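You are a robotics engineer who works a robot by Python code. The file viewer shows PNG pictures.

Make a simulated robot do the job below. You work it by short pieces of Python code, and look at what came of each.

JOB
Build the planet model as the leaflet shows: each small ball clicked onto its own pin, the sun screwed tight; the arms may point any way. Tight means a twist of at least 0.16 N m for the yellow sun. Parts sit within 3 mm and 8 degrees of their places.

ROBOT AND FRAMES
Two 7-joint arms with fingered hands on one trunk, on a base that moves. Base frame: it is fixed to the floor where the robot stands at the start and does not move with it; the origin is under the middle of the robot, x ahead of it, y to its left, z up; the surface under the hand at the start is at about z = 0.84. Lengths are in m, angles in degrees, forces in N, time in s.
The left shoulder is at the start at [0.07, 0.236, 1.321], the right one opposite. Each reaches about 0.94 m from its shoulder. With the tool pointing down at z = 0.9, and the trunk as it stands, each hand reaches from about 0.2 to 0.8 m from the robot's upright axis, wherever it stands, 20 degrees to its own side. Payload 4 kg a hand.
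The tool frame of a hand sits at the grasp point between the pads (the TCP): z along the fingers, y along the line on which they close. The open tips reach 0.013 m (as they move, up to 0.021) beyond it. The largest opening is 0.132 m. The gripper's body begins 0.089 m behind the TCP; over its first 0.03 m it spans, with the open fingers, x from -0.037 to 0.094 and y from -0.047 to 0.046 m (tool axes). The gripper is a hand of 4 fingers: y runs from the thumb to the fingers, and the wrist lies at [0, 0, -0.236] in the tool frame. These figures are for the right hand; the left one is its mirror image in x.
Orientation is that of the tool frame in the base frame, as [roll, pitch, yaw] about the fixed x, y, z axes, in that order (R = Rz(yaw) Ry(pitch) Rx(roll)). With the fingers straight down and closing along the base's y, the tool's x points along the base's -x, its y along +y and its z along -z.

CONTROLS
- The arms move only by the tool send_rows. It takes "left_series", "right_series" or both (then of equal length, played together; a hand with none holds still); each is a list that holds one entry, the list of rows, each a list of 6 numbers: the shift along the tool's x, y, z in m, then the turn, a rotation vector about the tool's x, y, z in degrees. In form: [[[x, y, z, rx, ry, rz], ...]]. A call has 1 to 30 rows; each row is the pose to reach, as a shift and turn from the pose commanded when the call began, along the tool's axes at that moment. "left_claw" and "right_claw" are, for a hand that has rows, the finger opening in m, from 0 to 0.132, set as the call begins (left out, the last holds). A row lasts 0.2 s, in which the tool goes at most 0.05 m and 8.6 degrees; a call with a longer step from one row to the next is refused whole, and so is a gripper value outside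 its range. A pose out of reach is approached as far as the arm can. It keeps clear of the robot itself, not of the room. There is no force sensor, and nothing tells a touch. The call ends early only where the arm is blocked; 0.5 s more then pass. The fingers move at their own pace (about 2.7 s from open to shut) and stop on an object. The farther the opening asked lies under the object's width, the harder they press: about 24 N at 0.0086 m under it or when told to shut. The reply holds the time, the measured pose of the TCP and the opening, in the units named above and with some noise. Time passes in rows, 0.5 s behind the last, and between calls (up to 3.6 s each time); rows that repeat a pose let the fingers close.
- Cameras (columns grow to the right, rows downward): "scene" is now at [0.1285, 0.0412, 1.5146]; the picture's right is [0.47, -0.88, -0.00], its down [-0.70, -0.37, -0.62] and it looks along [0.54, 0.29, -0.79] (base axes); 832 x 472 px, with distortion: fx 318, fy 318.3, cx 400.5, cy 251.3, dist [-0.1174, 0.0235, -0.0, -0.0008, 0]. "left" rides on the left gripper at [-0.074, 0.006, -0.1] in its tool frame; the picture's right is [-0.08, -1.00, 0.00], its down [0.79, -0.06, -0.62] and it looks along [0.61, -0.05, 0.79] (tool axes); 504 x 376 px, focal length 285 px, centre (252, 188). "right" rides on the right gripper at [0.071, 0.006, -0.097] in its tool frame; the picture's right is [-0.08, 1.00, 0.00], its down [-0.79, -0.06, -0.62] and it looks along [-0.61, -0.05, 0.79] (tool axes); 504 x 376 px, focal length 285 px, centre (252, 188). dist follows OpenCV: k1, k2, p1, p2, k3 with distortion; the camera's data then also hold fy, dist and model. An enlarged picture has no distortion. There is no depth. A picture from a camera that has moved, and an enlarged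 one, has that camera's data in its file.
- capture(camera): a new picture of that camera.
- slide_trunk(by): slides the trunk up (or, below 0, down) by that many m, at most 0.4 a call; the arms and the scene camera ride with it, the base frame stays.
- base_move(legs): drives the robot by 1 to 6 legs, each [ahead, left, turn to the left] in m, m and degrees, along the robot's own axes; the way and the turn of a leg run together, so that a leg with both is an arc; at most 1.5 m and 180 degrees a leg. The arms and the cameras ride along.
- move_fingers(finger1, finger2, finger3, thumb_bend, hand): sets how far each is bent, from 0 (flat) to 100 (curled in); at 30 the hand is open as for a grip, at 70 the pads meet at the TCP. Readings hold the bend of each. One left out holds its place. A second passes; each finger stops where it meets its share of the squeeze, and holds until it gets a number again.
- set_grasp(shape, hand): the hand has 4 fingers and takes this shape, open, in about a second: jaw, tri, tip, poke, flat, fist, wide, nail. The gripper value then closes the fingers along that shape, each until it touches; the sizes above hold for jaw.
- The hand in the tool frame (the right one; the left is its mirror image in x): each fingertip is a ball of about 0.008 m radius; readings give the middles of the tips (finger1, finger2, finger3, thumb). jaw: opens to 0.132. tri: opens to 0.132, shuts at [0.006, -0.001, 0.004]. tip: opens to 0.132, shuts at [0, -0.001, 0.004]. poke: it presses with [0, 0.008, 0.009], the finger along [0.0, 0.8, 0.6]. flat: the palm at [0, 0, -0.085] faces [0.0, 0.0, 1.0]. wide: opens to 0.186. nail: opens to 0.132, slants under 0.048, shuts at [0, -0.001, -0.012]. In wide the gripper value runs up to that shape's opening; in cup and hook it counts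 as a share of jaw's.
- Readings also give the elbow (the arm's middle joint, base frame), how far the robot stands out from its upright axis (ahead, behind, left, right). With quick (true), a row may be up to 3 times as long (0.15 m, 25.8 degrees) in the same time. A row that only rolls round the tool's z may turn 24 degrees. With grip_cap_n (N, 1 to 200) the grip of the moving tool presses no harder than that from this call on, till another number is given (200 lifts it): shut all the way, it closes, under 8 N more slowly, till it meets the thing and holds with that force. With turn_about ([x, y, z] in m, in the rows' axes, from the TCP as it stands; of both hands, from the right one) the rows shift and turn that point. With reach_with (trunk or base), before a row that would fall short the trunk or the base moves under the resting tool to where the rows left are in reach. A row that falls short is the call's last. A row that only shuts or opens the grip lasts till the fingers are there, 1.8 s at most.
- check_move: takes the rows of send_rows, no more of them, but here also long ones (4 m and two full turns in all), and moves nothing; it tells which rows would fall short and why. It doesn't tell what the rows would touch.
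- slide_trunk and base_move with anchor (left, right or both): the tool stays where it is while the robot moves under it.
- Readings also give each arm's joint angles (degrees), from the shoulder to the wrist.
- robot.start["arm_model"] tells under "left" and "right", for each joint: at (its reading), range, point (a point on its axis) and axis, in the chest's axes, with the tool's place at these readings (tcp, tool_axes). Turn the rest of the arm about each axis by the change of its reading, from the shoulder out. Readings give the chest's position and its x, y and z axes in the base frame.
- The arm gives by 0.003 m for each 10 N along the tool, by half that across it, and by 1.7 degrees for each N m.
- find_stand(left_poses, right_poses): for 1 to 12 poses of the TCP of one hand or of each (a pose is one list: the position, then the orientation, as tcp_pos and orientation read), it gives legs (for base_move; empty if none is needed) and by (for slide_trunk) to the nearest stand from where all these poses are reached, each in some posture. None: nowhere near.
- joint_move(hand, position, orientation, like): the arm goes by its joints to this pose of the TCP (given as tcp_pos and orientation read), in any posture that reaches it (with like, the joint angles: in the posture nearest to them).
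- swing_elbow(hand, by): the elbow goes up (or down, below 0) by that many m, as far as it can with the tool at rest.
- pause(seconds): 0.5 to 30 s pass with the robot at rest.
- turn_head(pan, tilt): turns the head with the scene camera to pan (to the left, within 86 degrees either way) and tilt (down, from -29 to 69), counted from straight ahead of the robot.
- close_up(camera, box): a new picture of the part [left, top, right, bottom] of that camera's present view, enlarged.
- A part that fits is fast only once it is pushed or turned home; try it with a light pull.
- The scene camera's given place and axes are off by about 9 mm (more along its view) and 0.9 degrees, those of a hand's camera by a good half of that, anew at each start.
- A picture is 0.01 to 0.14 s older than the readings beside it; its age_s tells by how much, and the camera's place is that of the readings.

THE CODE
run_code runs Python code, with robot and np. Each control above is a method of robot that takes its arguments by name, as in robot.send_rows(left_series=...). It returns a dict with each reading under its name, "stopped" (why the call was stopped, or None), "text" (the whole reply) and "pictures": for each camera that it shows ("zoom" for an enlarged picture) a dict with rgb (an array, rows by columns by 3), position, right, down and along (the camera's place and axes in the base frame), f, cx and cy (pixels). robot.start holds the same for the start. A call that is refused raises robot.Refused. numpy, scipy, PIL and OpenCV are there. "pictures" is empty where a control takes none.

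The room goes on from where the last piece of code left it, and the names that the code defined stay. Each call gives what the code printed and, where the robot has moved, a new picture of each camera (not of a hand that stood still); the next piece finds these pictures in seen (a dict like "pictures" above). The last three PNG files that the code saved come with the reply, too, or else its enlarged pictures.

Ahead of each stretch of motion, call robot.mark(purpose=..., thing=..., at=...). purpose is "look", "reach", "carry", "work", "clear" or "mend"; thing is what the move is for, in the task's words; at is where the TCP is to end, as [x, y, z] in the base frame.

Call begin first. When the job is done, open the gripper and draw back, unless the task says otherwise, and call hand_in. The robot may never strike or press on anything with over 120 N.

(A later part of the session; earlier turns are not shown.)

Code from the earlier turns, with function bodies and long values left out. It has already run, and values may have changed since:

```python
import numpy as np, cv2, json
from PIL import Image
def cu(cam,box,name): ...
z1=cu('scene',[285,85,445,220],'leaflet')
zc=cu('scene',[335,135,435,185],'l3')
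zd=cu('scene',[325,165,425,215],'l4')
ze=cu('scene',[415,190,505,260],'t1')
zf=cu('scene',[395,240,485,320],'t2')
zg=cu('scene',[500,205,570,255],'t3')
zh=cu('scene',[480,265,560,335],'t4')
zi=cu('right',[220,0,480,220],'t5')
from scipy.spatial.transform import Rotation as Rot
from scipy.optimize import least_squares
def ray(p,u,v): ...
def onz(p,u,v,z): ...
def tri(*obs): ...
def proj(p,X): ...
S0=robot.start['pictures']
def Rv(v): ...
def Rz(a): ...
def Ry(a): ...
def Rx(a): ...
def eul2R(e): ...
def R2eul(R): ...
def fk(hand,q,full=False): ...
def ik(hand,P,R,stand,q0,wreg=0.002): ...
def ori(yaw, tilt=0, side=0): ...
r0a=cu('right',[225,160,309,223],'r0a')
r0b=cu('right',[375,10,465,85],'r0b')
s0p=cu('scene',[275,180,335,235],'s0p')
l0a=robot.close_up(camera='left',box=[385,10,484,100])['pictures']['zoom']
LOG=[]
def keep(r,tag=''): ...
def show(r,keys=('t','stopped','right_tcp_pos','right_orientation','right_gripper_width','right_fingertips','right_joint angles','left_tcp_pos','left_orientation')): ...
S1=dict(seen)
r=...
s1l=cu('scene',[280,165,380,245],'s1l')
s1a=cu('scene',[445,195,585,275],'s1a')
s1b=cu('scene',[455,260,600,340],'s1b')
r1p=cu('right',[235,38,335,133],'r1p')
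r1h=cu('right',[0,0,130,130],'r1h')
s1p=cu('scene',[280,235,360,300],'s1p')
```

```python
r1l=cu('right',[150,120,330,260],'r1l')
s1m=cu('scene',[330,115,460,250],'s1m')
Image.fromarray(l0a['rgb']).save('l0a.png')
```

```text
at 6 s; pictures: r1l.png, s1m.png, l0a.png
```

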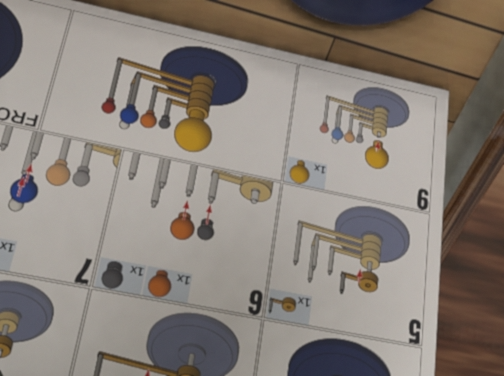

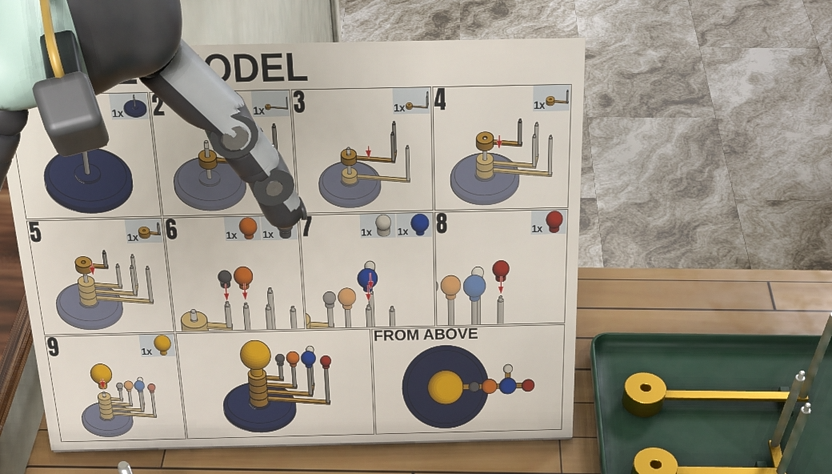

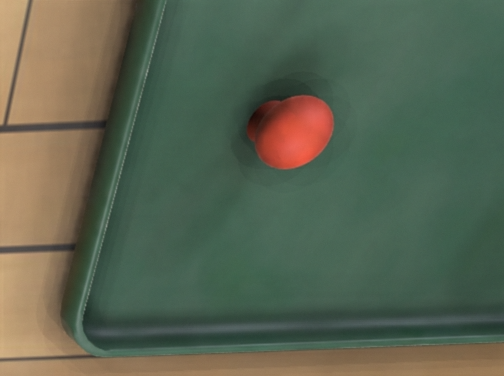

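```python
def camR(p):
    M=np.array([p['right'],p['down'],p['along']]).T
    U,_,V=np.linalg.svd(M);return U@V
CAL={'scene':np.zeros(6),'right':np.zeros(6),'left':np.zeros(6)}
def corr(p,cam,c=None):
    c=CAL[cam] if c is None else c
    R=camR(p);q=dict(p);q['position']=np.array(p['position'])+R@c[:3];R=R@Rv(c[3:])
    q['right'],q['down'],q['along']=R.T;return q
OBS=[]
def add(p,cam,sig=1.0,**kw):
    for k,uv in kw.items(): OBS.append((k,p,cam,np.array(uv,float),sig))
add(ze,'scene',1.5,hub1=(291.5,126),hub2=(236,252.5),hub3=(165,410),pinMars=(632,47),pinMoon=(514.5,140),pinE=(496,196),white=(560,375))
add(zf,'scene',1.5,grey=(428,179),red=(235,306),blue=(497,390),pin3=(331.5,116))
add(zg,'scene',2,hub4=(550,205),pin4=(552,222))
add(zh,'scene',2,sun=(478,140),orange=(278,376))
add(s0p,'scene',2,post=(340,73),boss=(407,268),j1=(521,152))
add(zd,'scene',1.5,Lsun=(523,271),Lred=(697,310),Lsun2=(156,104),Lred2=(290,151))
add(zc,'scene',1.5,Lgrey6=(43,175),Lor6=(79,180))
add(r0a,'right',1.5,hub4=(218,262),pin4=(221.5,229))
add(r0b,'right',1.5,hub3=(350,282),pin3=(403,99),grey=(132,183))
add(zi,'right',1,sun=(89,154),white=(239,219),pinE=(309,261),pinMoon=(309,289),pinMars=(276.5,347))
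add(l0a,'left',1.5,red=(294,132))
add(s1a,'scene',1,hub1=(94.5,184),hub2=(112,309),hub4=(692,126),pinMars=(409,55),pinMoon=(351.5,159),pinE=(362,212),pin4=(733,142),white=(413,339))
add(s1b,'scene',1,hub3=(71,94),pin3=(172,153),grey=(225,176),red=(130,358),blue=(397,358),orange=(662,365),sun=(721,125))
add(s1p,'scene',1.5,post=(346,90),boss=(403,245),j1=(427,95))
add(r1p,'right',1.2,post=(271,311),boss=(248,217))
add(r1h,'right',1.2,hub1=(92.5,323),hub2=(71,180),Lred=(261,360.5))
add(r1l,'right',1,Lsun2=(193,134),Lred2=(108,105),Lgrey6=(205.5,230),Lor6=(182,226),j1=(333,38))
add(s1l,'scene',1,Lsun2=(527,301),Lred2=(646,312),Lgrey6=(475,170),Lor6=(507,168))
add(s1m,'scene',1,Lsun=(445,386),Lred=(528,385))
EXTRA=[]
def ba(verbose=True):
    names=sorted({o[0] for o in OBS});idx={n:i for i,n in enumerate(names)}
    X0=[]
    for n in names:
        o=[(corr(p,c),*uv) for k,p,c,uv,s in OBS if k==n]
        X0.append(PT[n] if n in PT else tri(*o)[0])
    cams=['scene','right','left'];pri={'scene':[.006,.006,.008]+[np.radians(.6)]*3,'right':[.003,.003,.004]+[np.radians(.35)]*3,'left':[.003,.003,.004]+[np.radians(.35)]*3}
    def f(x):
        C={c:x[6*i:6*i+6] for i,c in enumerate(cams)};X=x[18:].reshape(-1,3);cache={};res=[]
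        for k,p,c,uv,s in OBS:
            if id(p) not in cache: cache[id(p)]=corr(p,c,C[c])
            res.append((proj(cache[id(p)],X[idx[k]])-uv)/s)
        P={n:X[idx[n]] for n in names}
        for e in EXTRA: res.append(np.atleast_1d(e(P,C)))
        for c in cams: res.append(C[c]/pri[c])
        return np.concatenate(res)
    x0=np.r_[np.concatenate([CAL[c] for c in cams]),np.ravel(X0)]
    s=least_squares(f,x0,x_scale=.003,loss='soft_l1',f_scale=2)
    sd=np.sqrt(np.diag(np.linalg.inv(s.jac.T@s.jac)))
    for i,c in enumerate(cams):
        CAL[c]=s.x[6*i:6*i+6];print(c,CAL[c][:3]*1e3,np.degrees(CAL[c][3:]),'sd',np.round(sd[6*i:6*i+3]*1e3,1),np.round(np.degrees(sd[6*i+3:6*i+6]),2))
    for n in names:
        PT[n]=s.x[18+3*idx[n]:21+3*idx[n]]
        if verbose: print(n,PT[n],np.round(sd[18+3*idx[n]:21+3*idx[n]]*1e3,1))
    rr=f(s.x);print('rms',np.sqrt(np.mean(rr**2)))
    for i,o in enumerate(OBS):
        if np.linalg.norm(rr[2*i:2*i+2])>2.5: print('  big',o[0],o[2],rr[2*i:2*i+2])
PT={}
EXTRA.append(lambda P,C:np.array([P['hub1'][2]-P['hub2'][2],P['hub2'][2]-P['hub3'][2],P['hub4'][2]-P['hub3'][2]])/0.0005)
EXTRA.append(lambda P,C:(P['post'][:2]-P['boss'][:2])/0.0004)
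ba()
```

```text
scene [ 2.7238  2.6398 -1.3169] [-0.2709 -0.3069 -0.1522] sd [1.8 2.7 3.1] [0.14 0.12 0.05]
right [-5.7814 -1.6289 -9.9531] [-0.2345  0.182   0.3937] sd [1.2 2.3 3.1] [0.17 0.12 0.07]
left [-2.405  -1.8589  1.0249] [ 0.1305 -0.2395 -0.2119] sd [2.8 2.6 3.4] [0.3  0.31 0.34]
Lgrey6 [0.7496 0.5809 0.9541] [1.6 0.9 4.2]
Lor6 [0.7518 0.5666 0.9552] [1.6 0.9 4.2]
Lred [0.7435 0.3444 0.876 ] [1.  0.8 4. ]
Lred2 [0.7274 0.5029 0.8971] [1.3 0.8 4.1]
Lsun [0.7327 0.4093 0.8755] [2.1 1.2 4.4]
Lsun2 [0.723  0.5577 0.9009] [1.4 0.9 4.2]
blue [0.4899 0.0943 0.858 ] [0.9 0.8 4. ]
boss [0.5742 0.6072 0.8519] [0.9 0.7 4.1]
grey [0.5726 0.1597 0.8523] [0.6 0.8 3.8]
hub1 [0.7731 0.2492 0.8554] [0.9 0.8 3.8]
hub2 [0.694  0.2395 0.8554] [0.7 0.8 3.8]
hub3 [0.6048 0.2294 0.8555] [0.6 0.8 3.8]
hub4 [ 0.8551 -0.0523  0.8556] [0.9 0.9 3.8]
j1 [0.6576 0.6279 0.8292] [1.5 1.1 4.5]
orange [ 0.5026 -0.0148  0.8569] [1.  1.  4.1]
pin3 [0.5449 0.196  0.9085] [0.6 0.8 3.8]
pin4 [ 0.8101 -0.0494  0.8906] [1.3 0.8 4. ]
pinE [0.7052 0.1422 0.9268] [1.  0.7 3.9]
pinMars [0.7883 0.1205 0.9453] [1.2 0.8 4. ]
pinMoon [0.7331 0.146  0.9306] [1.1 0.8 3.9]
post [0.5743 0.6072 0.9401] [0.9 0.7 4. ]
red [0.4764 0.2034 0.8544] [0.9 0.8 3.9]
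sun [ 0.6072 -0.0476  0.8858] [1.  0.8 4. ]
white [0.6992 0.0988 0.8506] [1.1 0.8 4. ]
rms 0.43563818336967036
at 6 s; pictures: none, as the robot has not moved
```

```python
def toolpose(r,hand='right'): return np.array(r[hand+'_tcp_pos']),eul2R(r[hand+'_orientation'])
def circ3(C,n,rad,N=60):
    n=np.array(n,float);n/=np.linalg.norm(n);a=np.cross(n,[1,0,0] if abs(n[0])<.9 else [0,1,0]);a/=np.linalg.norm(a);b=np.cross(n,a)
    return [np.array(C)+rad*(np.cos(t)*a+np.sin(t)*b) for t in np.linspace(0,2*np.pi,N)]
def sph(p,C,rad):
    d=np.array(C)-p['position'];D=np.linalg.norm(d);n=d/D
    return circ3(np.array(C)-n*rad*rad/D,n,rad*np.sqrt(1-rad*rad/D/D))
def draw(p,curves,name,col=(0,255,0),scale=1):
    im=np.ascontiguousarray(p['rgb']).copy()
    if scale!=1: im=cv2.resize(im,None,fx=scale,fy=scale,interpolation=cv2.INTER_CUBIC)
    for c in curves:
        uv=np.array([proj(p,X) for X in c])*scale-0.5
        if len(uv)==1: cv2.drawMarker(im,tuple(int(round(v)) for v in uv[0]),(255,0,255),cv2.MARKER_CROSS,9,1)
        else: cv2.polylines(im,[np.round(uv*16).astype(np.int32)],False,col,1,cv2.LINE_AA,4)
    Image.fromarray(im).save(name+'.png');return im
rr=LOG[-1][1];P,R=toolpose(rr)
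tips=[P+R@np.array(t) for t in rr['right_fingertips']]
def zoom(cam,box): return robot.close_up(camera=cam,box=[float(b) for b in box])['pictures']['zoom']
f1=zoom('right',[60,140,180,230]);f2=zoom('right',[370,80,500,215]);f3=zoom('scene',[245,140,375,220])
for n,p,c in(('f1',f1,'right'),('f2',f2,'right'),('f3',f3,'scene')):
    q=corr(p,c);draw(q,[sph(q,t,.008) for t in tips],n,scale=1.5 if c=='right' else 1)
```

```text
at 6 s; pictures: f1.png, f2.png, f3.png
```

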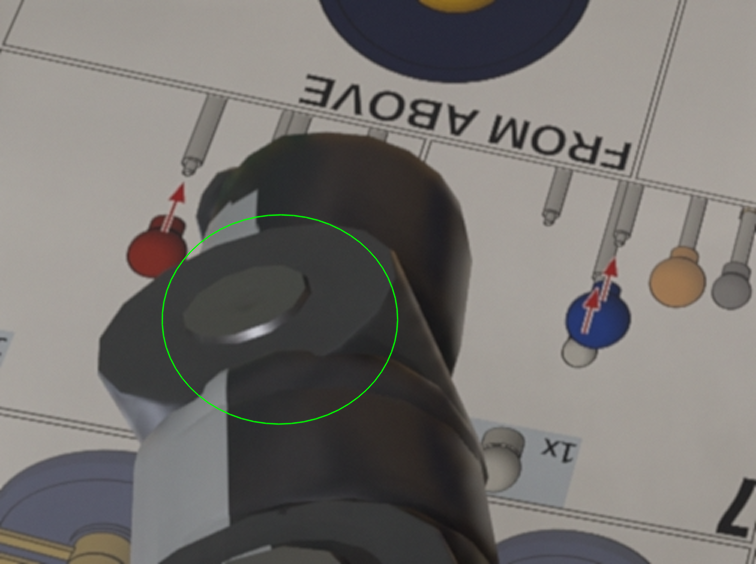

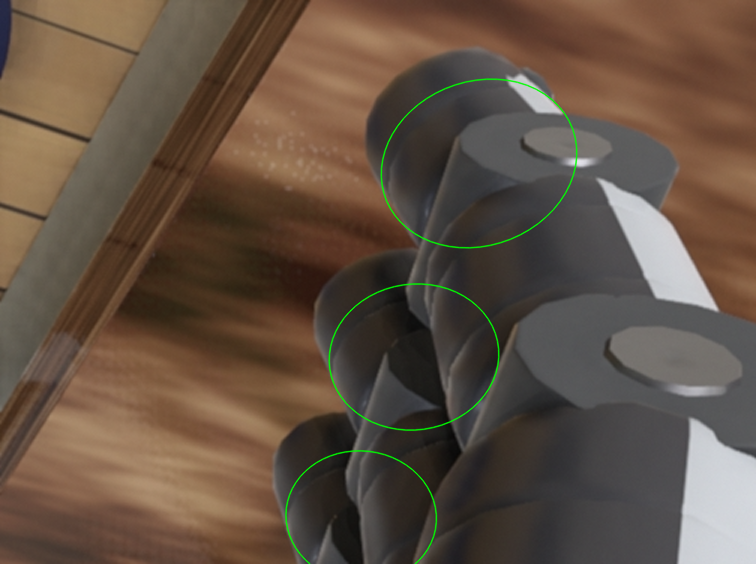

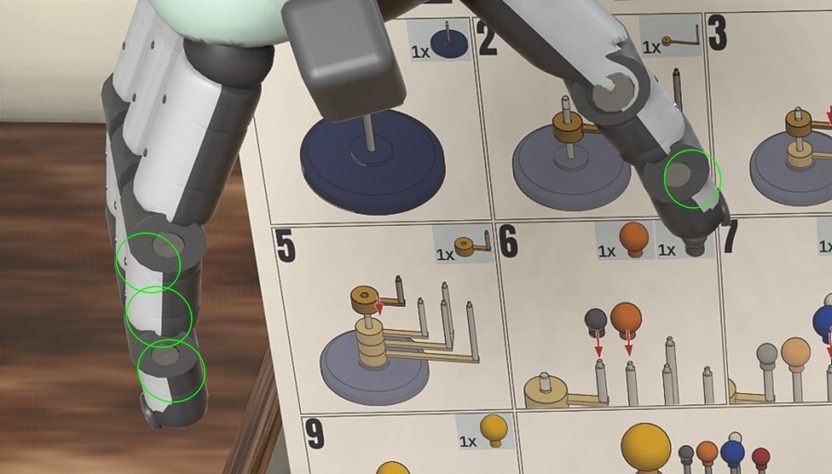

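```python
# nominal camera mount in tool frame, averaged from readings
MOUNT=[]
def addmount(r,p,hand='right'):
    P,R=toolpose(r,hand);MOUNT.append((R.T@(p['position']-P),R.T@camR(p)))
addmount(robot.start,S0['right']);addmount(rr,S1['right'])
for m in MOUNT: print(m[0],m[1].T.ravel())
TM=np.array([0.0713,0.006,-0.097]);RM=Rot.from_matrix([m[1] for m in MOUNT]).mean().as_matrix()
def camtool(p):
    R=camR(p)@RM.T;return np.array(p['position'])-R@TM,R
P,R=camtool(S1['right']);print(P,R2eul(R))
tips=[P+R@np.array(t) for t in rr['right_fingertips']]
FIX=[(f3,'scene',tips[0],(176,398),4),(f3,'scene',tips[3],(699,212),4),(f1,'right',tips[3],(345/1.5,238/1.5),10),(f2,'right',tips[0],(460/1.5,133/1.5),8),(f2,'right',tips[1],(400/1.5,325/1.5),8),(f2,'right',tips[2],(347/1.5,483/1.5),8)]
EXTRA.append(lambda P,C:np.concatenate([(proj(corr(p,c,C[c]),X)-uv)/s for p,c,X,uv,s in FIX]))
ba()
for n,p,c in(('f1',f1,'right'),('f2',f2,'right'),('f3',f3,'scene')):
    q=corr(p,c);draw(q,[sph(q,t,.008) for t in tips],n,scale=1.5 if c=='right' else 1)
```

```text
[ 0.0727  0.005  -0.0957] [-0.0778  0.997  -0.0004 -0.7852 -0.0616 -0.6162 -0.6144 -0.0476  0.7876]
[ 0.0718  0.0071 -0.0967] [-0.0783  0.9969 -0.0003 -0.784  -0.0618 -0.6177 -0.6158 -0.0482  0.7864]
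[0.519  0.5293 1.196 ] [-179.8913   -0.0463 -150.2149]
scene [ 2.2239 -3.0003 -7.3651] [-0.3231 -0.2584 -0.1456] sd [1.5 1.4 1. ] [0.11 0.11 0.04]
right [ -6.5301   2.6542 -16.0768] [-0.3107  0.2296  0.427 ] sd [0.8 0.8 0.9] [0.11 0.1  0.06]
left [-0.7161 -0.8015  0.123 ] [ 0.0651 -0.065  -0.0774] sd [2.5 2.4 3.3] [0.3  0.28 0.32]
Lgrey6 [0.7501 0.5808 0.9616] [1.6 0.8 2. ]
Lor6 [0.7522 0.5664 0.9627] [1.5 0.8 1.9]
Lred [0.7438 0.3442 0.8836] [1.  0.7 1.5]
Lred2 [0.7278 0.5027 0.9046] [1.2 0.7 1.8]
Lsun [0.7331 0.4091 0.883 ] [2.1 1.1 2.5]
Lsun2 [0.7235 0.5576 0.9083] [1.4 0.8 2. ]
blue [0.4899 0.0942 0.8661] [0.9 0.8 1.8]
boss [0.5745 0.6071 0.8596] [0.8 0.6 1.8]
grey [0.5728 0.1595 0.86  ] [0.6 0.6 1.3]
hub1 [0.7734 0.249  0.863 ] [0.8 0.7 1.2]
hub2 [0.6942 0.2394 0.863 ] [0.7 0.7 1.1]
hub3 [0.605  0.2292 0.8631] [0.6 0.7 1.1]
hub4 [ 0.8554 -0.0526  0.8633] [0.9 0.8 1.2]
j1 [0.6582 0.628  0.8363] [1.5 1.  2.5]
orange [ 0.5026 -0.0148  0.8651] [1. 1. 2.]
pin3 [0.5451 0.1959 0.9162] [0.5 0.6 1.2]
pin4 [ 0.8102 -0.0497  0.8984] [1.3 0.7 1.6]
pinE [0.7054 0.1421 0.9345] [1.  0.6 1.4]
pinMars [0.7885 0.1203 0.953 ] [1.2 0.7 1.5]
pinMoon [0.7333 0.1458 0.9384] [1.1 0.6 1.4]
post [0.5745 0.607  0.9478] [0.8 0.6 1.6]
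red [0.4767 0.2033 0.862 ] [0.9 0.7 1.8]
sun [ 0.6072 -0.0478  0.8938] [0.9 0.7 1.7]
white [0.6993 0.0986 0.8584] [1.1 0.7 1.6]
rms 0.5417238725205599
at 6 s; pictures: f1.png, f2.png, f3.png
```

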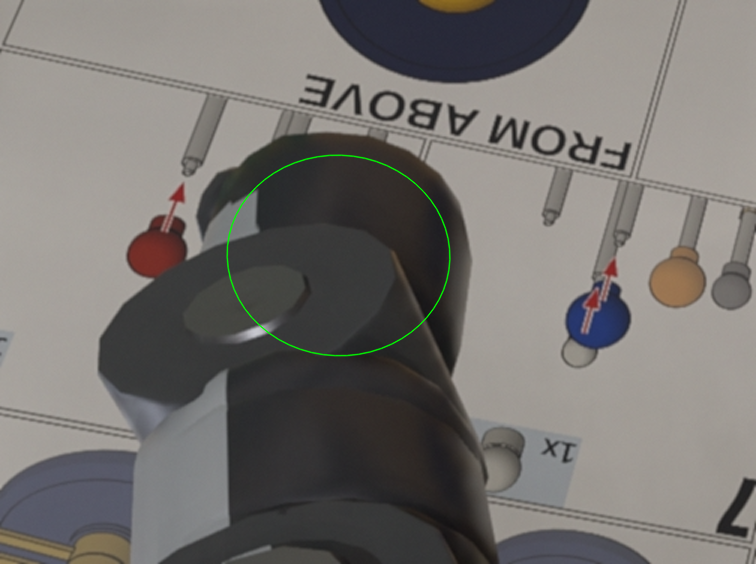

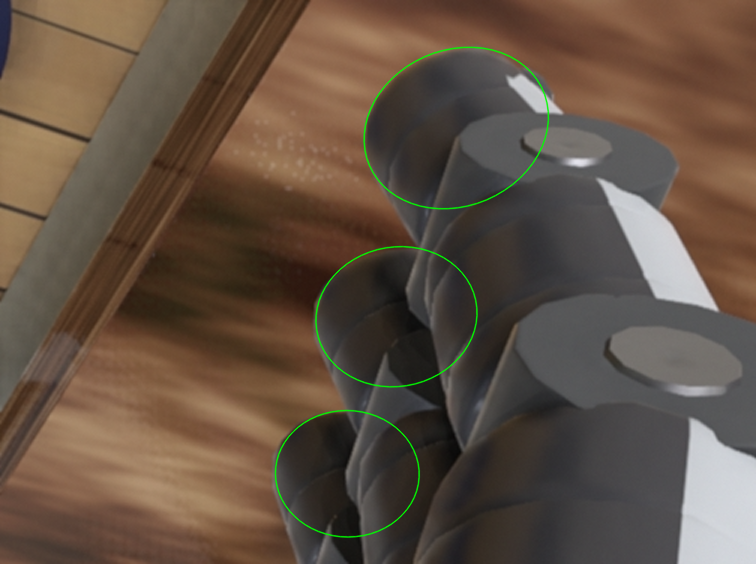

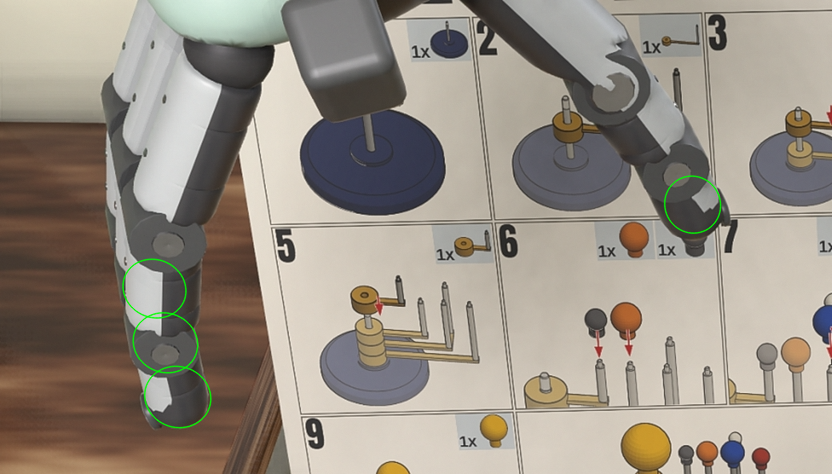

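```python
from scipy.ndimage import map_coordinates, gaussian_filter
def projN(p,X):
    d=np.asarray(X)-p['position'];z=d@p['along'];x=d@p['right']/z;y=d@p['down']/z
    if p.get('dist') is not None:
        k1,k2,p1,p2,k3=p['dist'];r2=x*x+y*y;s=1+k1*r2+k2*r2*r2+k3*r2**3
        x,y=x*s+2*p1*x*y+p2*(r2+2*x*x),y*s+p1*(r2+2*y*y)+2*p2*x*y
    return np.c_[p['cx']+p['f']*x,p['cy']+p.get('fy',p['f'])*y]
def edges(p,uv,w,sg=1.0,mask=None):
    # uv: closed polyline, search along normals
    im=gaussian_filter(p['rgb'].astype(float),(sg,sg,0))
    t=np.gradient(uv,axis=0);t/=np.linalg.norm(t,axis=1)[:,None]+1e-12;n=np.c_[t[:,1],-t[:,0]]
    s=np.arange(-w,w+.01,.25);Q=uv[:,None,:]+s[None,:,None]*n[:,None,:]
    v=np.stack([map_coordinates(im[...,c],[Q[...,1]-.5,Q[...,0]-.5],order=3,mode='nearest') for c in range(3)],-1)
    g=np.linalg.norm(np.gradient(v,axis=1),axis=2)*4;i=g.argmax(1)
    E=uv+s[i][:,None]*n;st=g.max(1)
    ok=(i>0)&(i<len(s)-1)&(E[:,0]>2)&(E[:,1]>2)&(E[:,0]<im.shape[1]-2)&(E[:,1]<im.shape[0]-2)&(st>2)
    if mask is not None: ok&=mask(E)
    return E,n,ok,st
def fitcurve(p,model,x0,ws=(8,4,2.5),mask=None,sg=1.0):
    x=np.array(x0,float)
    for w in ws:
        E,n,ok,st=edges(p,projN(p,model(x)),w,sg,mask)
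        f=lambda x:(((projN(p,model(x))-E)*n).sum(1))[ok]
        s=least_squares(f,x,x_scale=1e-3,loss='cauchy',f_scale=max(w/5,.5));x=s.x
    r=f(x);return x,(int((abs(r)<1).sum()),len(E),round(float(np.median(abs(r))),2))
def fitcirc(p,C,rad,n=(0,0,1),fixr=False,**k):
    C=np.array(C,float)
    if fixr:
        x,i=fitcurve(p,lambda x:np.array(circ3(x,n,rad,90)),C,**k);return x,rad,i
    x,i=fitcurve(p,lambda x:np.array(circ3([x[0],x[1],C[2]],n,x[2],90)),[C[0],C[1],rad],**k);return np.r_[x[:2],C[2]],x[2],i
def fitsph(p,C,rad,fixr=False,**k):
    C=np.array(C,float)
    if fixr:
        x,i=fitcurve(p,lambda x:np.array(sph(p,x,rad)),C,**k);return x,rad,i
    d=C-p['position'];d/=np.linalg.norm(d);a=np.cross(d,p['down']);a/=np.linalg.norm(a);b=np.cross(d,a)
    x,i=fitcurve(p,lambda x:np.array(sph(p,C+x[0]*a+x[1]*b,x[2])),[0,0,rad],**k);return C+x[0]*a+x[1]*b,x[2],i
for nm,p,c in [('hub1',ze,'scene'),('hub2',ze,'scene'),('hub3',zf,'scene'),('hub4',zg,'scene'),('hub3',r0b,'right'),('hub4',r0a,'right'),('hub1',s1a,'scene'),('hub3',s1b,'scene')]:
    q=corr(p,c);print(nm,fitcirc(q,PT[nm],.016,ws=(4,3,2)),fitcirc(q,PT[nm],.004,ws=(3,2,2)))
RAD={}
for nm,r0,ps in [('sun',.027,(zh,s1b)),('orange',.012,(zh,s1b)),('grey',.008,(zf,s1b)),('red',.009,(zf,s1b)),('blue',.013,(zf,s1b)),('white',.007,(ze,s1a))]:
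    v=[]
    for p in ps:
        o=fitsph(corr(p,'scene'),PT[nm],r0);print(nm,o);v.append(o[1])
    RAD[nm]=np.mean(v)
q=corr(r1p,'right');print('boss',fitcirc(q,PT['boss'],.018),'disc',fitcirc(q,[*PT['boss'][:2],.85],.06,ws=(15,6,3)))
```

```text
hub1 (array([0.773 , 0.2487, 0.863 ]), np.float64(0.016979163229949645), (90, 90, 0.23)) (array([0.7731, 0.2487, 0.863 ]), np.float64(0.004262324525543051), (90, 90, 0.19))
hub2 (array([0.6937, 0.2392, 0.863 ]), np.float64(0.016940217913187467), (90, 90, 0.07)) (array([0.6938, 0.2392, 0.863 ]), np.float64(0.00427374382542037), (90, 90, 0.03))
hub3 (array([0.6047, 0.2291, 0.8631]), np.float64(0.016941158231634293), (90, 90, 0.23)) (array([0.6048, 0.2291, 0.8631]), np.float64(0.0043016484123521515), (90, 90, 0.24))
hub4 (array([ 0.8552, -0.0527,  0.8633]), np.float64(0.01675817421674616), (80, 90, 0.23)) (array([ 0.8552, -0.0527,  0.8633]), np.float64(0.004497849470541982), (81, 90, 0.04))
hub3 (array([0.6052, 0.2293, 0.8631]), np.float64(0.017038415918640575), (90, 90, 0.23)) (array([0.6052, 0.2293, 0.8631]), np.float64(0.004197236233065705), (90, 90, 0.24))
hub4 (array([ 0.8556, -0.0524,  0.8633]), np.float64(0.01693106829367718), (81, 90, 0.23)) (array([ 0.8557, -0.0523,  0.8633]), np.float64(0.004379289946510539), (81, 90, 0.03))
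hub1 (array([0.7731, 0.2488, 0.863 ]), np.float64(0.016832424921881604), (86, 90, 0.24)) (array([0.7732, 0.2488, 0.863 ]), np.float64(0.004405420194555569), (90, 90, 0.05))
hub3 (array([0.6048, 0.2292, 0.8631]), np.float64(0.016836743357499375), (90, 90, 0.22)) (array([0.6049, 0.2292, 0.8631]), np.float64(0.004481968384276603), (86, 90, 0.21))
sun (array([ 0.6071, -0.0475,  0.8937]), np.float64(0.027878648619466206), (56, 60, 0.05))
sun (array([ 0.6071, -0.0474,  0.8935]), np.float64(0.02791714828129303), (57, 60, 0.06))
orange (array([ 0.5025, -0.0149,  0.8651]), np.float64(0.011929651564804413), (54, 60, 0.03))
orange (array([ 0.5025, -0.0148,  0.8651]), np.float64(0.011947151746829488), (52, 60, 0.04))
grey (array([0.5727, 0.1594, 0.8599]), np.float64(0.008401039870527458), (49, 60, 0.07))
grey (array([0.5727, 0.1593, 0.86  ]), np.float64(0.008349748905156862), (45, 60, 0.17))
red (array([0.4766, 0.2032, 0.862 ]), np.float64(0.00995612077806195), (54, 60, 0.04))
red (array([0.4765, 0.2033, 0.862 ]), np.float64(0.009943617625453979), (60, 60, 0.02))
blue (array([0.4898, 0.0941, 0.866 ]), np.float64(0.013401138737352969), (56, 60, 0.16))
blue (array([0.4896, 0.0941, 0.866 ]), np.float64(0.013414086178384004), (55, 60, 0.21))
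white (array([0.6989, 0.0986, 0.8581]), np.float64(0.007260991977125874), (53, 60, 0.25))
white (array([0.6989, 0.0984, 0.8582]), np.float64(0.00728553409390358), (51, 60, 0.22))
boss (array([0.5749, 0.6075, 0.8596]), np.float64(0.020081610973386017), (82, 90, 0.04)) disc (array([0.5746, 0.6048, 0.85  ]), np.float64(0.06295658143588768), (12, 90, 0.76))
at 6 s; pictures: none, as the robot has not moved
```

```python
def zoomat(cam,X,half,base=None):
    p=corr(base if base is not None else robot.capture(camera=cam)['pictures'][cam],cam)
    u,v=proj(p,X);H,W=p['rgb'].shape[:2];hw=half;hh=half*H/W
    l=np.clip(u-hw,0,W-2*hw);t=np.clip(v-hh,0,H-2*hh)
    return zoom(cam,[l,t,l+2*hw,t+2*hh])
def vcyl(C,rad,z0,z1): return [circ3([C[0],C[1],z0],(0,0,1),rad),circ3([C[0],C[1],z1],(0,0,1),rad)]
pa=zoomat('scene',PT['hub2']+[0,-.045,.01],35);q=corr(pa,'scene')
draw(q,vcyl(PT['hub2'],.017,.8435,.863)+vcyl(PT['hub1'],.017,.8435,.863)+[[PT['hub2']*[1,1,0]+[0,0,.849],PT['pinE']*[1,1,0]+[0,0,.849]]]+vcyl(PT['pinE'],.0035,.849,.929),'a')
pb=zoomat('scene',PT['post']-[0,0,.02],25);q=corr(pb,'scene')
draw(q,vcyl(PT['post'],.004,.8596,.9478)+vcyl(PT['post'],.004,.936,.936),'b')
pc=zoomat('scene',PT['hub4']+[-.015,0,0],25);q=corr(pc,'scene')
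draw(q,vcyl(PT['hub4'],.017,.8435,.863),'c')
```

```text
at 6 s; pictures: a.png, b.png, c.png
```

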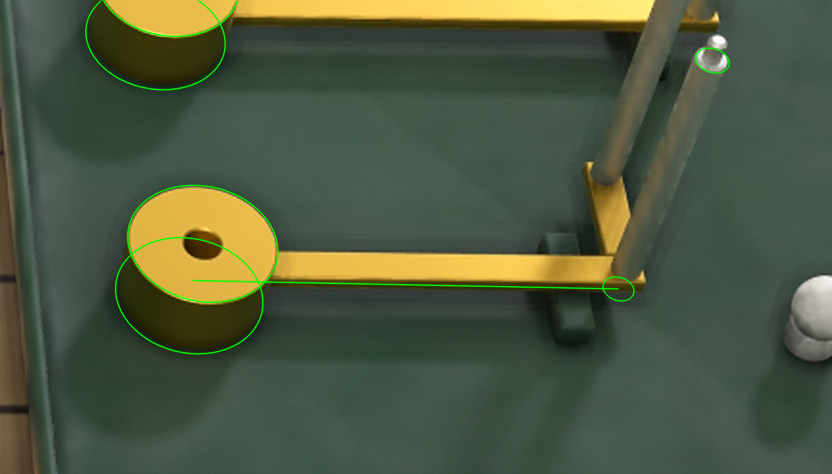

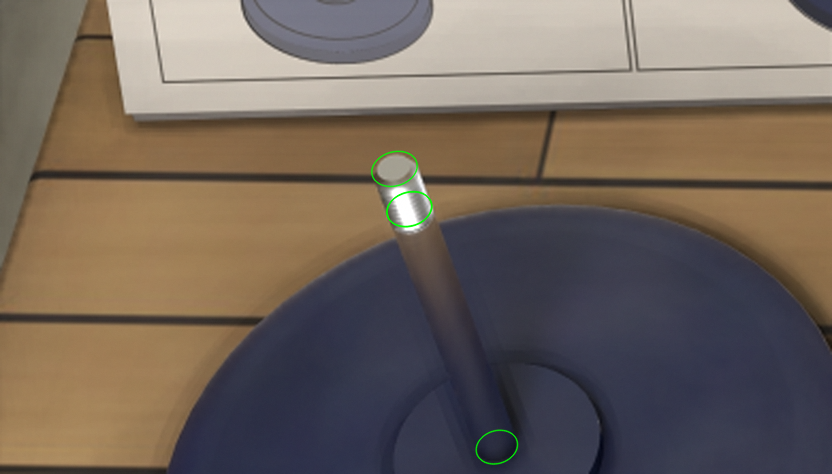

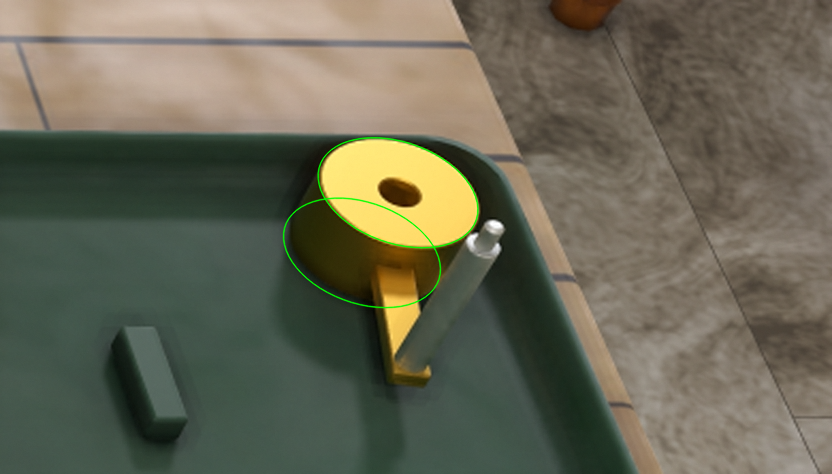

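```python
def T(*o): return tri(*[(corr(p,c),u,v) for p,c,u,v in o])
def Z(p,c,u,v,z): return onz(corr(p,c),u,v,z)
print('leaf BR',T((z1,'scene',598,458),(s1m,'scene',572,438),(r1h,'right',219,282)))
print('leaf TR',T((z1,'scene',667,93),(s1m,'scene',585,39),(S1['right'],'right',-1,263)))
print('leaf BL',T((s0p,'scene',328,68),(s1p,'scene',196,61),(r1l,'right',449,90)))
print('leaf TL',T((z1,'scene',200,26),(S1['right'],'right',305,329)))
print('leaf back R', Z(z1,'scene',655,326,.838))
for z in (.850,.853,.856,.859):
    print(z,'left rim',Z(ze,'scene',130,283,z),Z(s1a,'scene',20,300,z),Z(r1h,'right',160,190,z))
    print('   far rim',Z(zg,'scene',300,104,z),Z(pc,'scene',200,131,z),Z(r0a,'right',400,276,z))
    print('   right rim',Z(zg,'scene',637,330,z),Z(pc,'scene',575,320,z),Z(r0a,'right',100,160,z))
print('counter corner',T((S0['scene'],'scene',229,240),(S1['scene'],'scene',246,331),(S0['left'],'left',52,88)))
pd=zoom('scene',[225,190,325,345]);Image.fromarray(pd['rgb']).save('a.png')
```

```text
leaf BR (array([0.7283, 0.3045, 0.8453]), [0.0007, 0.0017, 0.0012])
leaf TR (array([0.8661, 0.3289, 1.0978]), [0.0103, 0.0095, 0.0198])
leaf BL (array([0.6586, 0.7197, 0.8401]), [0.0002, 0.0006, 0.0007])
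leaf TL (array([0.8416, 0.7722, 1.0781]), [0.0045, 0.0045])
leaf back R [0.927  0.3392 0.838 ]
0.85 left rim [0.6684 0.2755 0.85  ] [0.7043 0.2812 0.85  ] [0.6873 0.2743 0.85  ]
   far rim [0.8767 0.0255 0.85  ] [ 0.8831 -0.0186  0.85  ] [0.8797 0.0124 0.85  ]
   right rim [ 0.8308 -0.0883  0.85  ] [ 0.8341 -0.0922  0.85  ] [ 0.8173 -0.0901  0.85  ]
0.853 left rim [0.666  0.2744 0.853 ] [0.7019 0.2815 0.853 ] [0.6857 0.2757 0.853 ]
   far rim [0.8733 0.0256 0.853 ] [ 0.8798 -0.017   0.853 ] [0.877  0.0121 0.853 ]
   right rim [ 0.8277 -0.0877  0.853 ] [ 0.831  -0.0903  0.853 ] [ 0.815  -0.0898  0.853 ]
0.856 left rim [0.6636 0.2734 0.856 ] [0.6994 0.2817 0.856 ] [0.6842 0.2771 0.856 ]
   far rim [0.87   0.0256 0.856 ] [ 0.8766 -0.0155  0.856 ] [0.8742 0.0117 0.856 ]
   right rim [ 0.8246 -0.0872  0.856 ] [ 0.828  -0.0884  0.856 ] [ 0.8127 -0.0895  0.856 ]
0.859 left rim [0.6612 0.2723 0.859 ] [0.697 0.282 0.859] [0.6826 0.2785 0.859 ]
   far rim [0.8667 0.0257 0.859 ] [ 0.8733 -0.0139  0.859 ] [0.8715 0.0113 0.859 ]
   right rim [ 0.8214 -0.0866  0.859 ] [ 0.825  -0.0865  0.859 ] [ 0.8103 -0.0891  0.859 ]
counter corner (array([0.3808, 0.7137, 0.8706]), [0.0003, 0.0016, 0.0014])
at 6 s; pictures: a.png
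```

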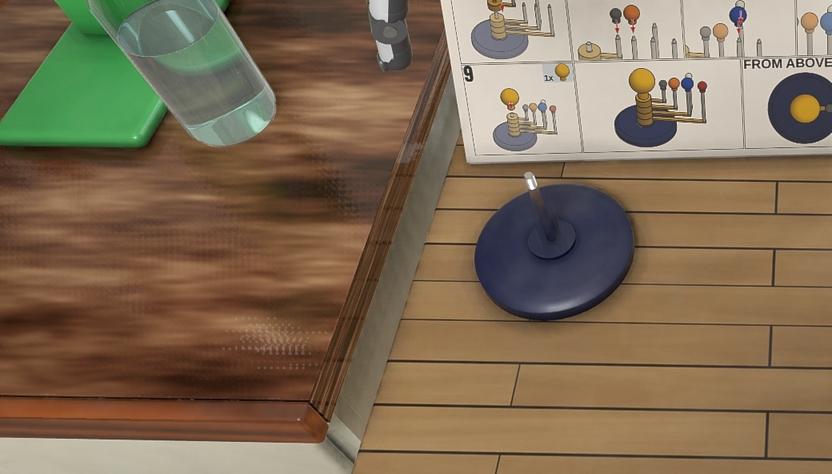

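```python
from scipy.interpolate import CubicSpline, PchipInterpolator
from scipy.spatial.transform import Slerp
CMD={'right':camtool(S1['right']),'left':toolpose(rr,'left')}
CMD['right']=(CMD['right'][0],ori(29.8))
CMD['left']=(np.array([0.2093,0.9133,1.1583]),ori(29.8))
def path(hand,wps,v=0.035,w=7.0,nmin=2,ease=True):
    """smooth path from commanded pose through waypoints [(P,R),...] -> list of absolute poses"""
    P0,R0=CMD[hand];Ps=[P0]+[np.array(p,float) for p,_ in wps];Rs=[R0]+[r for _,r in wps]
    ang=[np.degrees(np.linalg.norm(Rot.from_matrix(Rs[i].T@Rs[i+1]).as_rotvec())) for i in range(len(wps))]
    seg=[max(np.linalg.norm(Ps[i+1]-Ps[i])/v,ang[i]/w,1e-3) for i in range(len(wps))]
    s=np.r_[0,np.cumsum(seg)];sp=PchipInterpolator(s,np.array(Ps));sl=Slerp(s,Rot.from_matrix(Rs))
    n=max(nmin,int(np.ceil(s[-1]*(1.25 if ease else 1))))
    while True:
        t=np.linspace(0,1,400);vel=np.minimum(1,np.minimum(t,1-t)/0.2+0.12) if ease else np.ones(400)
        cum=np.r_[0,np.cumsum((vel[1:]+vel[:-1])/2)];cum/=cum[-1]
        u=np.clip(np.interp(np.arange(1,n+1)/n,t,cum)*s[-1],0,s[-1])
        out=[(sp(x),sl(x).as_matrix()) for x in u];al=[(P0,R0)]+out
        if all(np.linalg.norm(al[i+1][0]-al[i][0])<.048 and np.degrees(np.linalg.norm(Rot.from_matrix(al[i][1].T@al[i+1][1]).as_rotvec()))<8.3 for i in range(n)): return out
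        n+=1
def rows(hand,ps):
    P0,R0=CMD[hand]
    return [[float(x) for x in np.r_[R0.T@(P-P0),np.degrees(Rot.from_matrix(R0.T@R).as_rotvec())]] for P,R in ps]
def chk(hand,ps):
    r=robot.check_move(**{hand+'_series':[rows(hand,ps)]});print(len(ps),'rows:',r['text']);return r
LAST={}
def send(hand,ps,claw=None,tag='',**k):
    a={hand+'_series':[rows(hand,ps)]}
    if claw is not None: a[hand+'_claw']=float(claw)
    r=robot.send_rows(**a,**k);keep(r,tag);CMD[hand]=(np.array(ps[-1][0]),ps[-1][1]);LAST['r']=r
    P,R=toolpose(r,hand);Pc,Rc=CMD[hand]
    print(tag,'t',r['t'],'stopped',r['stopped'],'| cmd',Pc,'read-cmd mm',np.round((P-Pc)*1e3,1),'deg',np.round(np.degrees(Rot.from_matrix(R@Rc.T).as_rotvec()),2),'w',r[hand+'_gripper_width'])
    if hand=='right':
        pic=r['pictures'].get('right') or robot.capture(camera='right')['pictures']['right']
        P,R=camtool(pic);addmount(r,pic);print('   cam-cmd mm',np.round((P-Pc)*1e3,2),'deg',np.round(np.degrees(Rot.from_matrix(R@Rc.T).as_rotvec()),2))
    print('   tips',r[hand+'_fingertips'],'q',r[hand+'_joint angles'])
    return r
robot.mark(purpose='reach',thing='longest arm (step 2)',at=[0.773,0.249,0.865])
r=keep(robot.set_grasp(shape='tri',hand='right'));show(r,('t','right_tcp_pos','right_orientation','right_gripper_width','right_fingertips','right_bend'))
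ps=path('right',[([.66,.28,1.06],ori(58)),([.765,.243,.935],ori(70))])
chk('right',ps)
for P,R in ps: print(P,np.round(R2eul(R)))
```

```text
t 6.6
right_tcp_pos [0.5199, 0.5286, 1.1962]
right_orientation [-179.9, -0.1, -150.2]
right_gripper_width 0.1322
right_fingertips [[0.0232, 0.0738, 0.0047], [0.0002, 0.0743, 0.0051], [-0.023, 0.1007, -0.0108], [-0.0001, -0.0761, 0.0045]]
right_bend [30.0, 30.0, 2.0, 28.0]
18 rows: every row is in reach
right fingertips at the last pose, as now bent (base frame): [[0.687, 0.245, 0.932], [0.695, 0.266, 0.932], [0.678, 0.297, 0.948], [0.836, 0.215, 0.933]]
[0.5217 0.5198 1.1941] [-180.    0. -149.]
[0.5275 0.5006 1.1898] [-180.    0. -148.]
[0.5369 0.4725 1.1824] [ 180.    0. -146.]
[0.5491 0.4399 1.1719] [-180.    0. -143.]
[0.5622 0.4095 1.1599] [-180.    0. -140.]
[0.5761 0.3815 1.1467] [ 180.    0. -137.]
[0.5906 0.3561 1.1323] [ 180.    0. -134.]
[0.6057 0.3335 1.1169] [ 180.    0. -131.]
[0.6214 0.3138 1.1006] [ 180.    0. -129.]
[0.6375 0.2972 1.0837] [ 180.    0. -126.]
[0.6541 0.2838 1.0662] [-180.    0. -123.]
[0.6713 0.2733 1.0477] [-180.    0. -121.]
[0.6898 0.2636 1.0266] [-180.    0. -118.]
[0.7096 0.255  1.0032] [-180.    0. -116.]
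[0.7302 0.2484 0.978 ] [ 180.    0. -114.]
[0.7476 0.2447 0.9565] [-180.    0. -112.]
[0.7593 0.2433 0.942 ] [-180.    0. -111.]
[0.765 0.243 0.935] [-180.    0. -110.]
at 7 s; pictures: scene
```

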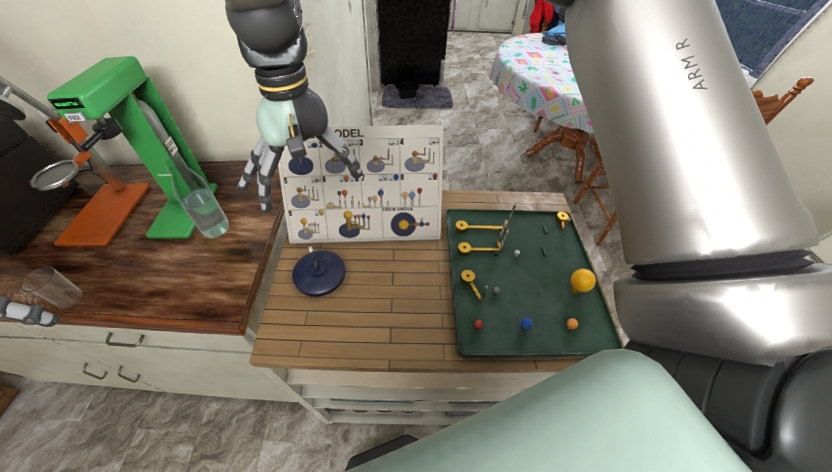

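```python
def line(a,b,n=12): return np.linspace(np.array(a,float),np.array(b,float),n)
def handsph(shape,w,hand='right'):
    S=[]
    def cap(a,b,r,n=7): S.extend([np.r_[p,r] for p in line(a,b,n)])
    def fing(x,spl):
        if spl: cap([x,.036,-.09],[x,.078,-.05],.012);cap([x,.078,-.05],[x,.1007,-.0108],.010)
        else:
            yt=w/2+.008;ym=.036+.45*w/2;cap([x,.036,-.09],[x,ym,-.04],.012);cap([x,ym,-.04],[x,yt,.008],.009)
    fing(.023,shape=='tip');fing(0,False);fing(-.023,shape in('tip','tri'))
    ym=-.036-.45*w/2;cap([0,-.03,-.09],[0,ym,-.04],.013);cap([0,ym,-.04],[0,-w/2-.0095,.008],.0105)
    for x in(-.015,.015):
        for y in(-.022,.022): cap([x,y,-.11],[x,y,-.24],.027,6)
    cap([.076,0,-.107],[.076,0,-.125],.02,2);cap([.05,0,-.11],[.05,0,-.15],.015,3)
    S=np.array(S)
    if hand=='left': S[:,0]*=-1
    return S
BL,BR=np.array([.6586,.7197,.84]),np.array([.7283,.3045,.84]);UP=np.array([.145,.0245,.25])
OB={'leaflet':(np.array([BL+(BR-BL)*a+UP*b for a in np.linspace(0,1,43) for b in np.linspace(0,1.03,31)]+[BR+UP*b+np.array([.986,.166,0])*c*(1-b)*.2 for b in np.linspace(0,1,26) for c in np.linspace(0,1,15)]),0.002)}
for k in RAD: OB[k]=(PT[k][None].copy(),RAD[k])
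def armob(h,pins,z0=.8445):
    pts=[np.array(circ3([h[0],h[1],z0+z],(0,0,1),.0135,16)) for z in(.0035,.0095,.015)]
    pts.append(line([h[0],h[1],z0+.009],[pins[0][0],pins[0][1],z0+.009],25))
    for p in pins: pts.append(line([p[0],p[1],z0+.009],np.array(p)-[0,0,.003],20))
    return np.vstack(pts),.0037
OB['mars']=armob(PT['hub1'],[PT['pinMars']]);OB['earth']=armob(PT['hub2'],[PT['pinE'],PT['pinMoon']]);OB['venus']=armob(PT['hub3'],[PT['pin3']]);OB['merc']=armob(PT['hub4'],[PT['pin4']])
OB['post']=(line(PT['boss'],PT['post']-[0,0,.003],20),.004)
OB['counter']=(np.array([[.381+.994*a-.113*b,.714+.113*a+.994*b,.868] for a in np.linspace(0,.4,41) for b in np.linspace(0,.15,16)]),.003)
def clear(ps,shape,w,skip=(),hand='right',extra=None,thr=.03):
    S=handsph(shape,w,hand)
    if extra is not None: S=np.vstack([S,extra])
    out={}
    al=[]
    for i,(P,R) in enumerate(ps):
        al.append((P,R))
        if i+1<len(ps): al.append(((P+ps[i+1][0])/2,R))
    for i,(P,R) in enumerate(al):
        C=S[:,:3]@R.T+P
        for k,(X,r) in OB.items():
            if k in skip: continue
            D=np.linalg.norm(C[:,None]-X[None],axis=2)-S[:,3:4]-r;d=D.min()
            if d<out.get(k,(thr,))[0]: out[k]=(round(float(d),4),i/2,tuple(np.round(S[D.min(1).argmin(),:3],3).tolist()))
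    print('clearances',out)
ps=path('right',[([.67,.26,1.05],ori(58)),([.770,.244,.925],ori(70))])
clear(ps,'tri',.132,thr=.06);clear(ps,'tri',.056,thr=.06)
clear([(np.array([.775,.254,.865]),ori(70))],'tri',.056)
r=send('right',ps,claw=.056,tag='to hub1')
```

```text
clearances {'leaflet': (0.0521, 17.0, (-0.015, -0.022, -0.11)), 'earth': (0.0451, 17.0, (0.023, 0.074, 0.008))}
clearances {'leaflet': (0.0517, 17.0, (0.0, 0.036, 0.008)), 'mars': (0.0477, 17.0, (0.0, -0.038, 0.008)), 'earth': (0.0485, 17.0, (0.023, 0.036, 0.008))}
clearances {'leaflet': (0.0279, 0.0, (-0.015, -0.022, -0.11)), 'mars': (0.0102, 0.0, (0.0, -0.038, 0.008)), 'earth': (0.0122, 0.0, (0.023, 0.038, 0.0))}
to hub1 t 10.6 stopped None | cmd [0.77  0.244 0.925] read-cmd mm [-0.6 -1.4  2.1] deg [-0.35 -0.09  0.  ] w 0.0561
   cam-cmd mm [-1.44 -1.41  1.47] deg [-0.3  -0.19  0.08]
   tips [[0.0227, 0.0363, 0.0059], [0.0, 0.0357, 0.005], [-0.0234, 0.1031, -0.0113], [0.0001, -0.0377, 0.0034]] q [99.2, 41.8, -126.5, 66.9, -64.1, 17.5, -13.4]
at 11 s; pictures: scene, right
```

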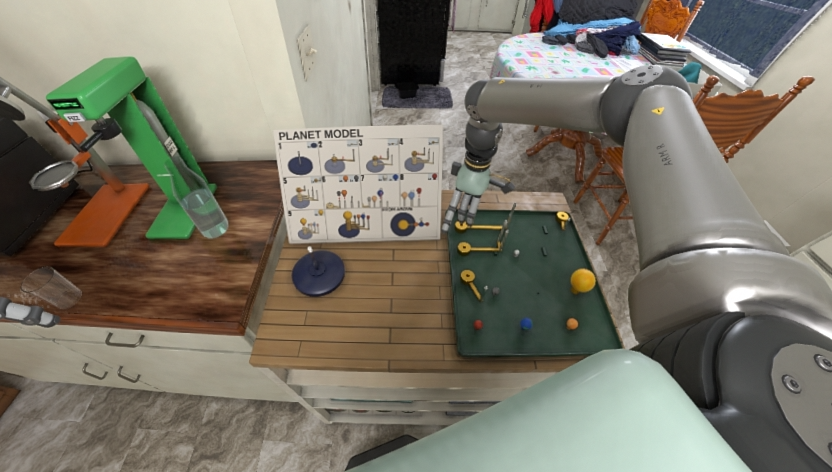

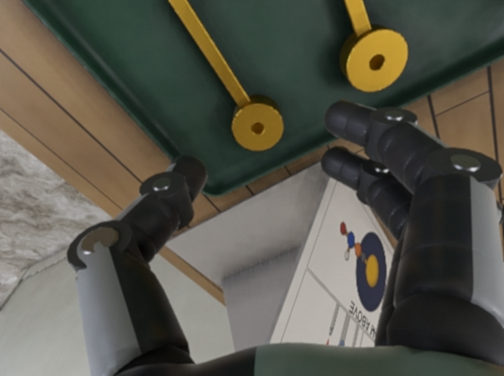

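```python
def now(hand='right'):
    p=robot.capture(camera=hand)['pictures'][hand];P,R=camtool(p);Pc,Rc=CMD[hand]
    print('now',P,'cam-cmd mm',np.round((P-Pc)*1e3,2),'deg',np.round(np.degrees(Rot.from_matrix(R@Rc.T).as_rotvec()),2),'age',p['age_s']);return p,P,R
print(camtool(seen['right'])[0],camtool(LAST['r']['pictures']['right'])[0] if 'right' in LAST['r']['pictures'] else None)
p,P,R=now()
for m in MOUNT: print(m[0])
q=corr(p,'right')
def ontool(q,P,R,u,v,axis,val):
    o,d=ray(q,u,v);o=R.T@(o-P);d=R.T@d;return o+d*(val-o[axis])/d[axis]
print('f1 PIP',ontool(q,P,R,465,162,0,.033),'DIP',ontool(q,P,R,395,117,0,.032),'th IP',ontool(q,P,R,100,238,0,.012),ontool(q,P,R,160,186,0,.011))
for nm in('hub1','hub2'):
    z=zoomat('right',PT[nm],50,p);q=corr(z,'right')
    o=fitcirc(q,PT[nm],.0169,fixr=True,ws=(20,8,3));print(nm,PT[nm],o,fitcirc(q,o[0],.0043,ws=(5,3)))
    draw(q,[circ3(PT[nm],(0,0,1),.0169),circ3(o[0],(0,0,1),.0169)],nm)
    add(z,'right',1.5,**{nm:proj(q,o[0])})
s=zoomat('scene',P,45);q=corr(s,'scene');draw(q,[sph(q,P+R@np.array(t),.008) for t in LAST['r']['right_fingertips']],'a')
```

```text
[0.7686 0.2426 0.9265] None
now [0.7686 0.2426 0.9265] cam-cmd mm [-1.44 -1.41  1.47] deg [-0.3  -0.19  0.08] age 0.025
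[ 0.0727  0.005  -0.0957]
[ 0.0718  0.0071 -0.0967]
[ 0.0718  0.0068 -0.0963]
f1 PIP [ 0.033   0.0541 -0.0475] DIP [ 0.032   0.0483 -0.0159] th IP [ 0.012  -0.0556 -0.0469] [ 0.011  -0.0425 -0.019 ]
hub1 [0.7734 0.249  0.863 ] (array([0.7729, 0.2487, 0.8643]), 0.0169, (87, 90, 0.25)) (array([0.773 , 0.2486, 0.8643]), np.float64(0.0043459322047650845), (69, 90, 0.31))
hub2 [0.6942 0.2394 0.863 ] (array([0.6937, 0.2398, 0.8633]), 0.0169, (57, 90, 0.67)) (array([0.6937, 0.2399, 0.8633]), np.float64(0.00445957064683435), (49, 90, 0.54))
at 11 s; pictures: hub1.png, hub2.png, a.png
```

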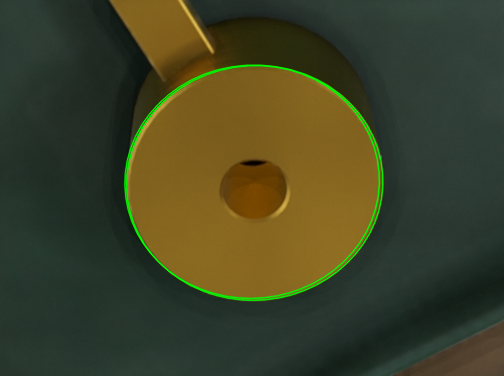

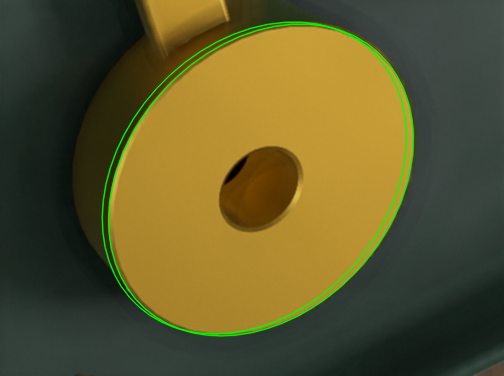

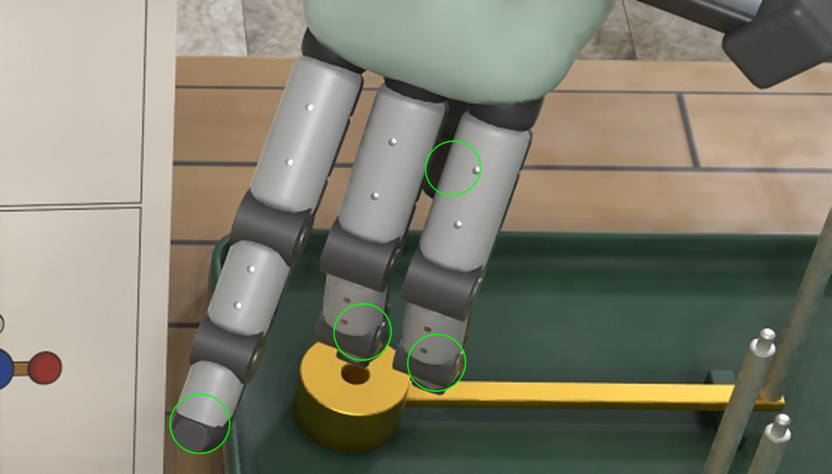

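```python
ba(False)
def rebase(hand='right'):
    p=robot.capture(camera=hand)['pictures'][hand];CMD[hand]=camtool(p)
def handsph(shape,w,hand='right'):
    S=[]
    def cap(a,b,r,n=6): S.extend([np.r_[p,r] for p in line(a,b,n)])
    def fing(x,spl):
        if spl: cap([x,.036,-.09],[x,.074,-.055],.011);cap([x,.074,-.055],[x,.103,-.011],.009)
        else:
            yt=w/2+.008;yp=.054+.17*(w-.056);yd=min(yt+.012+max(0,.056-w)*.15,.075)
            cap([x,.036,-.09],[x,yp,-.047],.011);cap([x,yp,-.047],[x,yd,-.016],.010);cap([x,yd,-.016],[x,yt,.005],.0085,4)
    fing(.023,shape=='tip');fing(0,False);fing(-.023,shape in('tip','tri'))
    yt=-w/2-.0097;yp=-.056-.17*(w-.056);yd=max(yt-.007-max(0,.056-w)*.15,-.075)
    cap([0,-.03,-.09],[0,yp,-.047],.013);cap([0,yp,-.047],[0,yd,-.019],.012);cap([0,yd,-.019],[0,yt,.004],.0097,4)
    for x in(-.015,.015):
        for y in(-.022,.022): cap([x,y,-.11],[x,y,-.24],.027,6)
    cap([.08,0,-.107],[.08,0,-.125],.02,2);cap([.05,0,-.11],[.05,0,-.15],.015,3)
    S=np.array(S)
    if hand=='left': S[:,0]*=-1
    return S
rebase()
Rg=ori(70);H=PT['hub1'].copy();print(H)
Pg=np.r_[H[:2],.8615]-Rg@np.array([.006,0,0])
ps=path('right',[(Pg+[0,0,.025],Rg),(Pg,Rg)],v=.014)
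clear(ps,'tri',.046)
r=send('right',ps,claw=.046,tag='down hub1')
```

```text
scene [ 2.2408 -2.858  -7.4481] [-0.3105 -0.2609 -0.147 ] sd [1.5 1.3 1. ] [0.09 0.1  0.04]
right [ -6.8027   2.6016 -16.3104] [-0.319   0.2579  0.4388] sd [0.7 0.7 0.8] [0.09 0.08 0.05]
left [-0.7111 -0.7923  0.1254] [ 0.0643 -0.0647 -0.0767] sd [2.5 2.4 3.3] [0.29 0.28 0.32]
rms 0.542312529062232
[0.7732 0.249  0.8634]
clearances {'mars': (0.0062, 5.5, (0.0, -0.033, 0.004)), 'earth': (0.0126, 6.0, (0.023, 0.044, -0.016)), 'leaflet': (0.026, 6.0, (-0.015, 0.022, -0.11))}
down hub1 t 13.1 stopped None | cmd [0.7753 0.2547 0.8615] read-cmd mm [-0.1 -0.5 -0.8] deg [ 0.13  0.06 -0.1 ] w 0.0458
   cam-cmd mm [-0.81  0.38 -1.78] deg [ 0.06  0.1  -0.02]
   tips [[0.0228, 0.0311, 0.0051], [0.0002, 0.0312, 0.0055], [-0.0237, 0.0997, -0.0097], [-0.0004, -0.0317, 0.0033]] q [90.1, 36.9, -126.1, 57.6, -58.3, 18.5, -14.3]
at 13 s; pictures: scene, right
```

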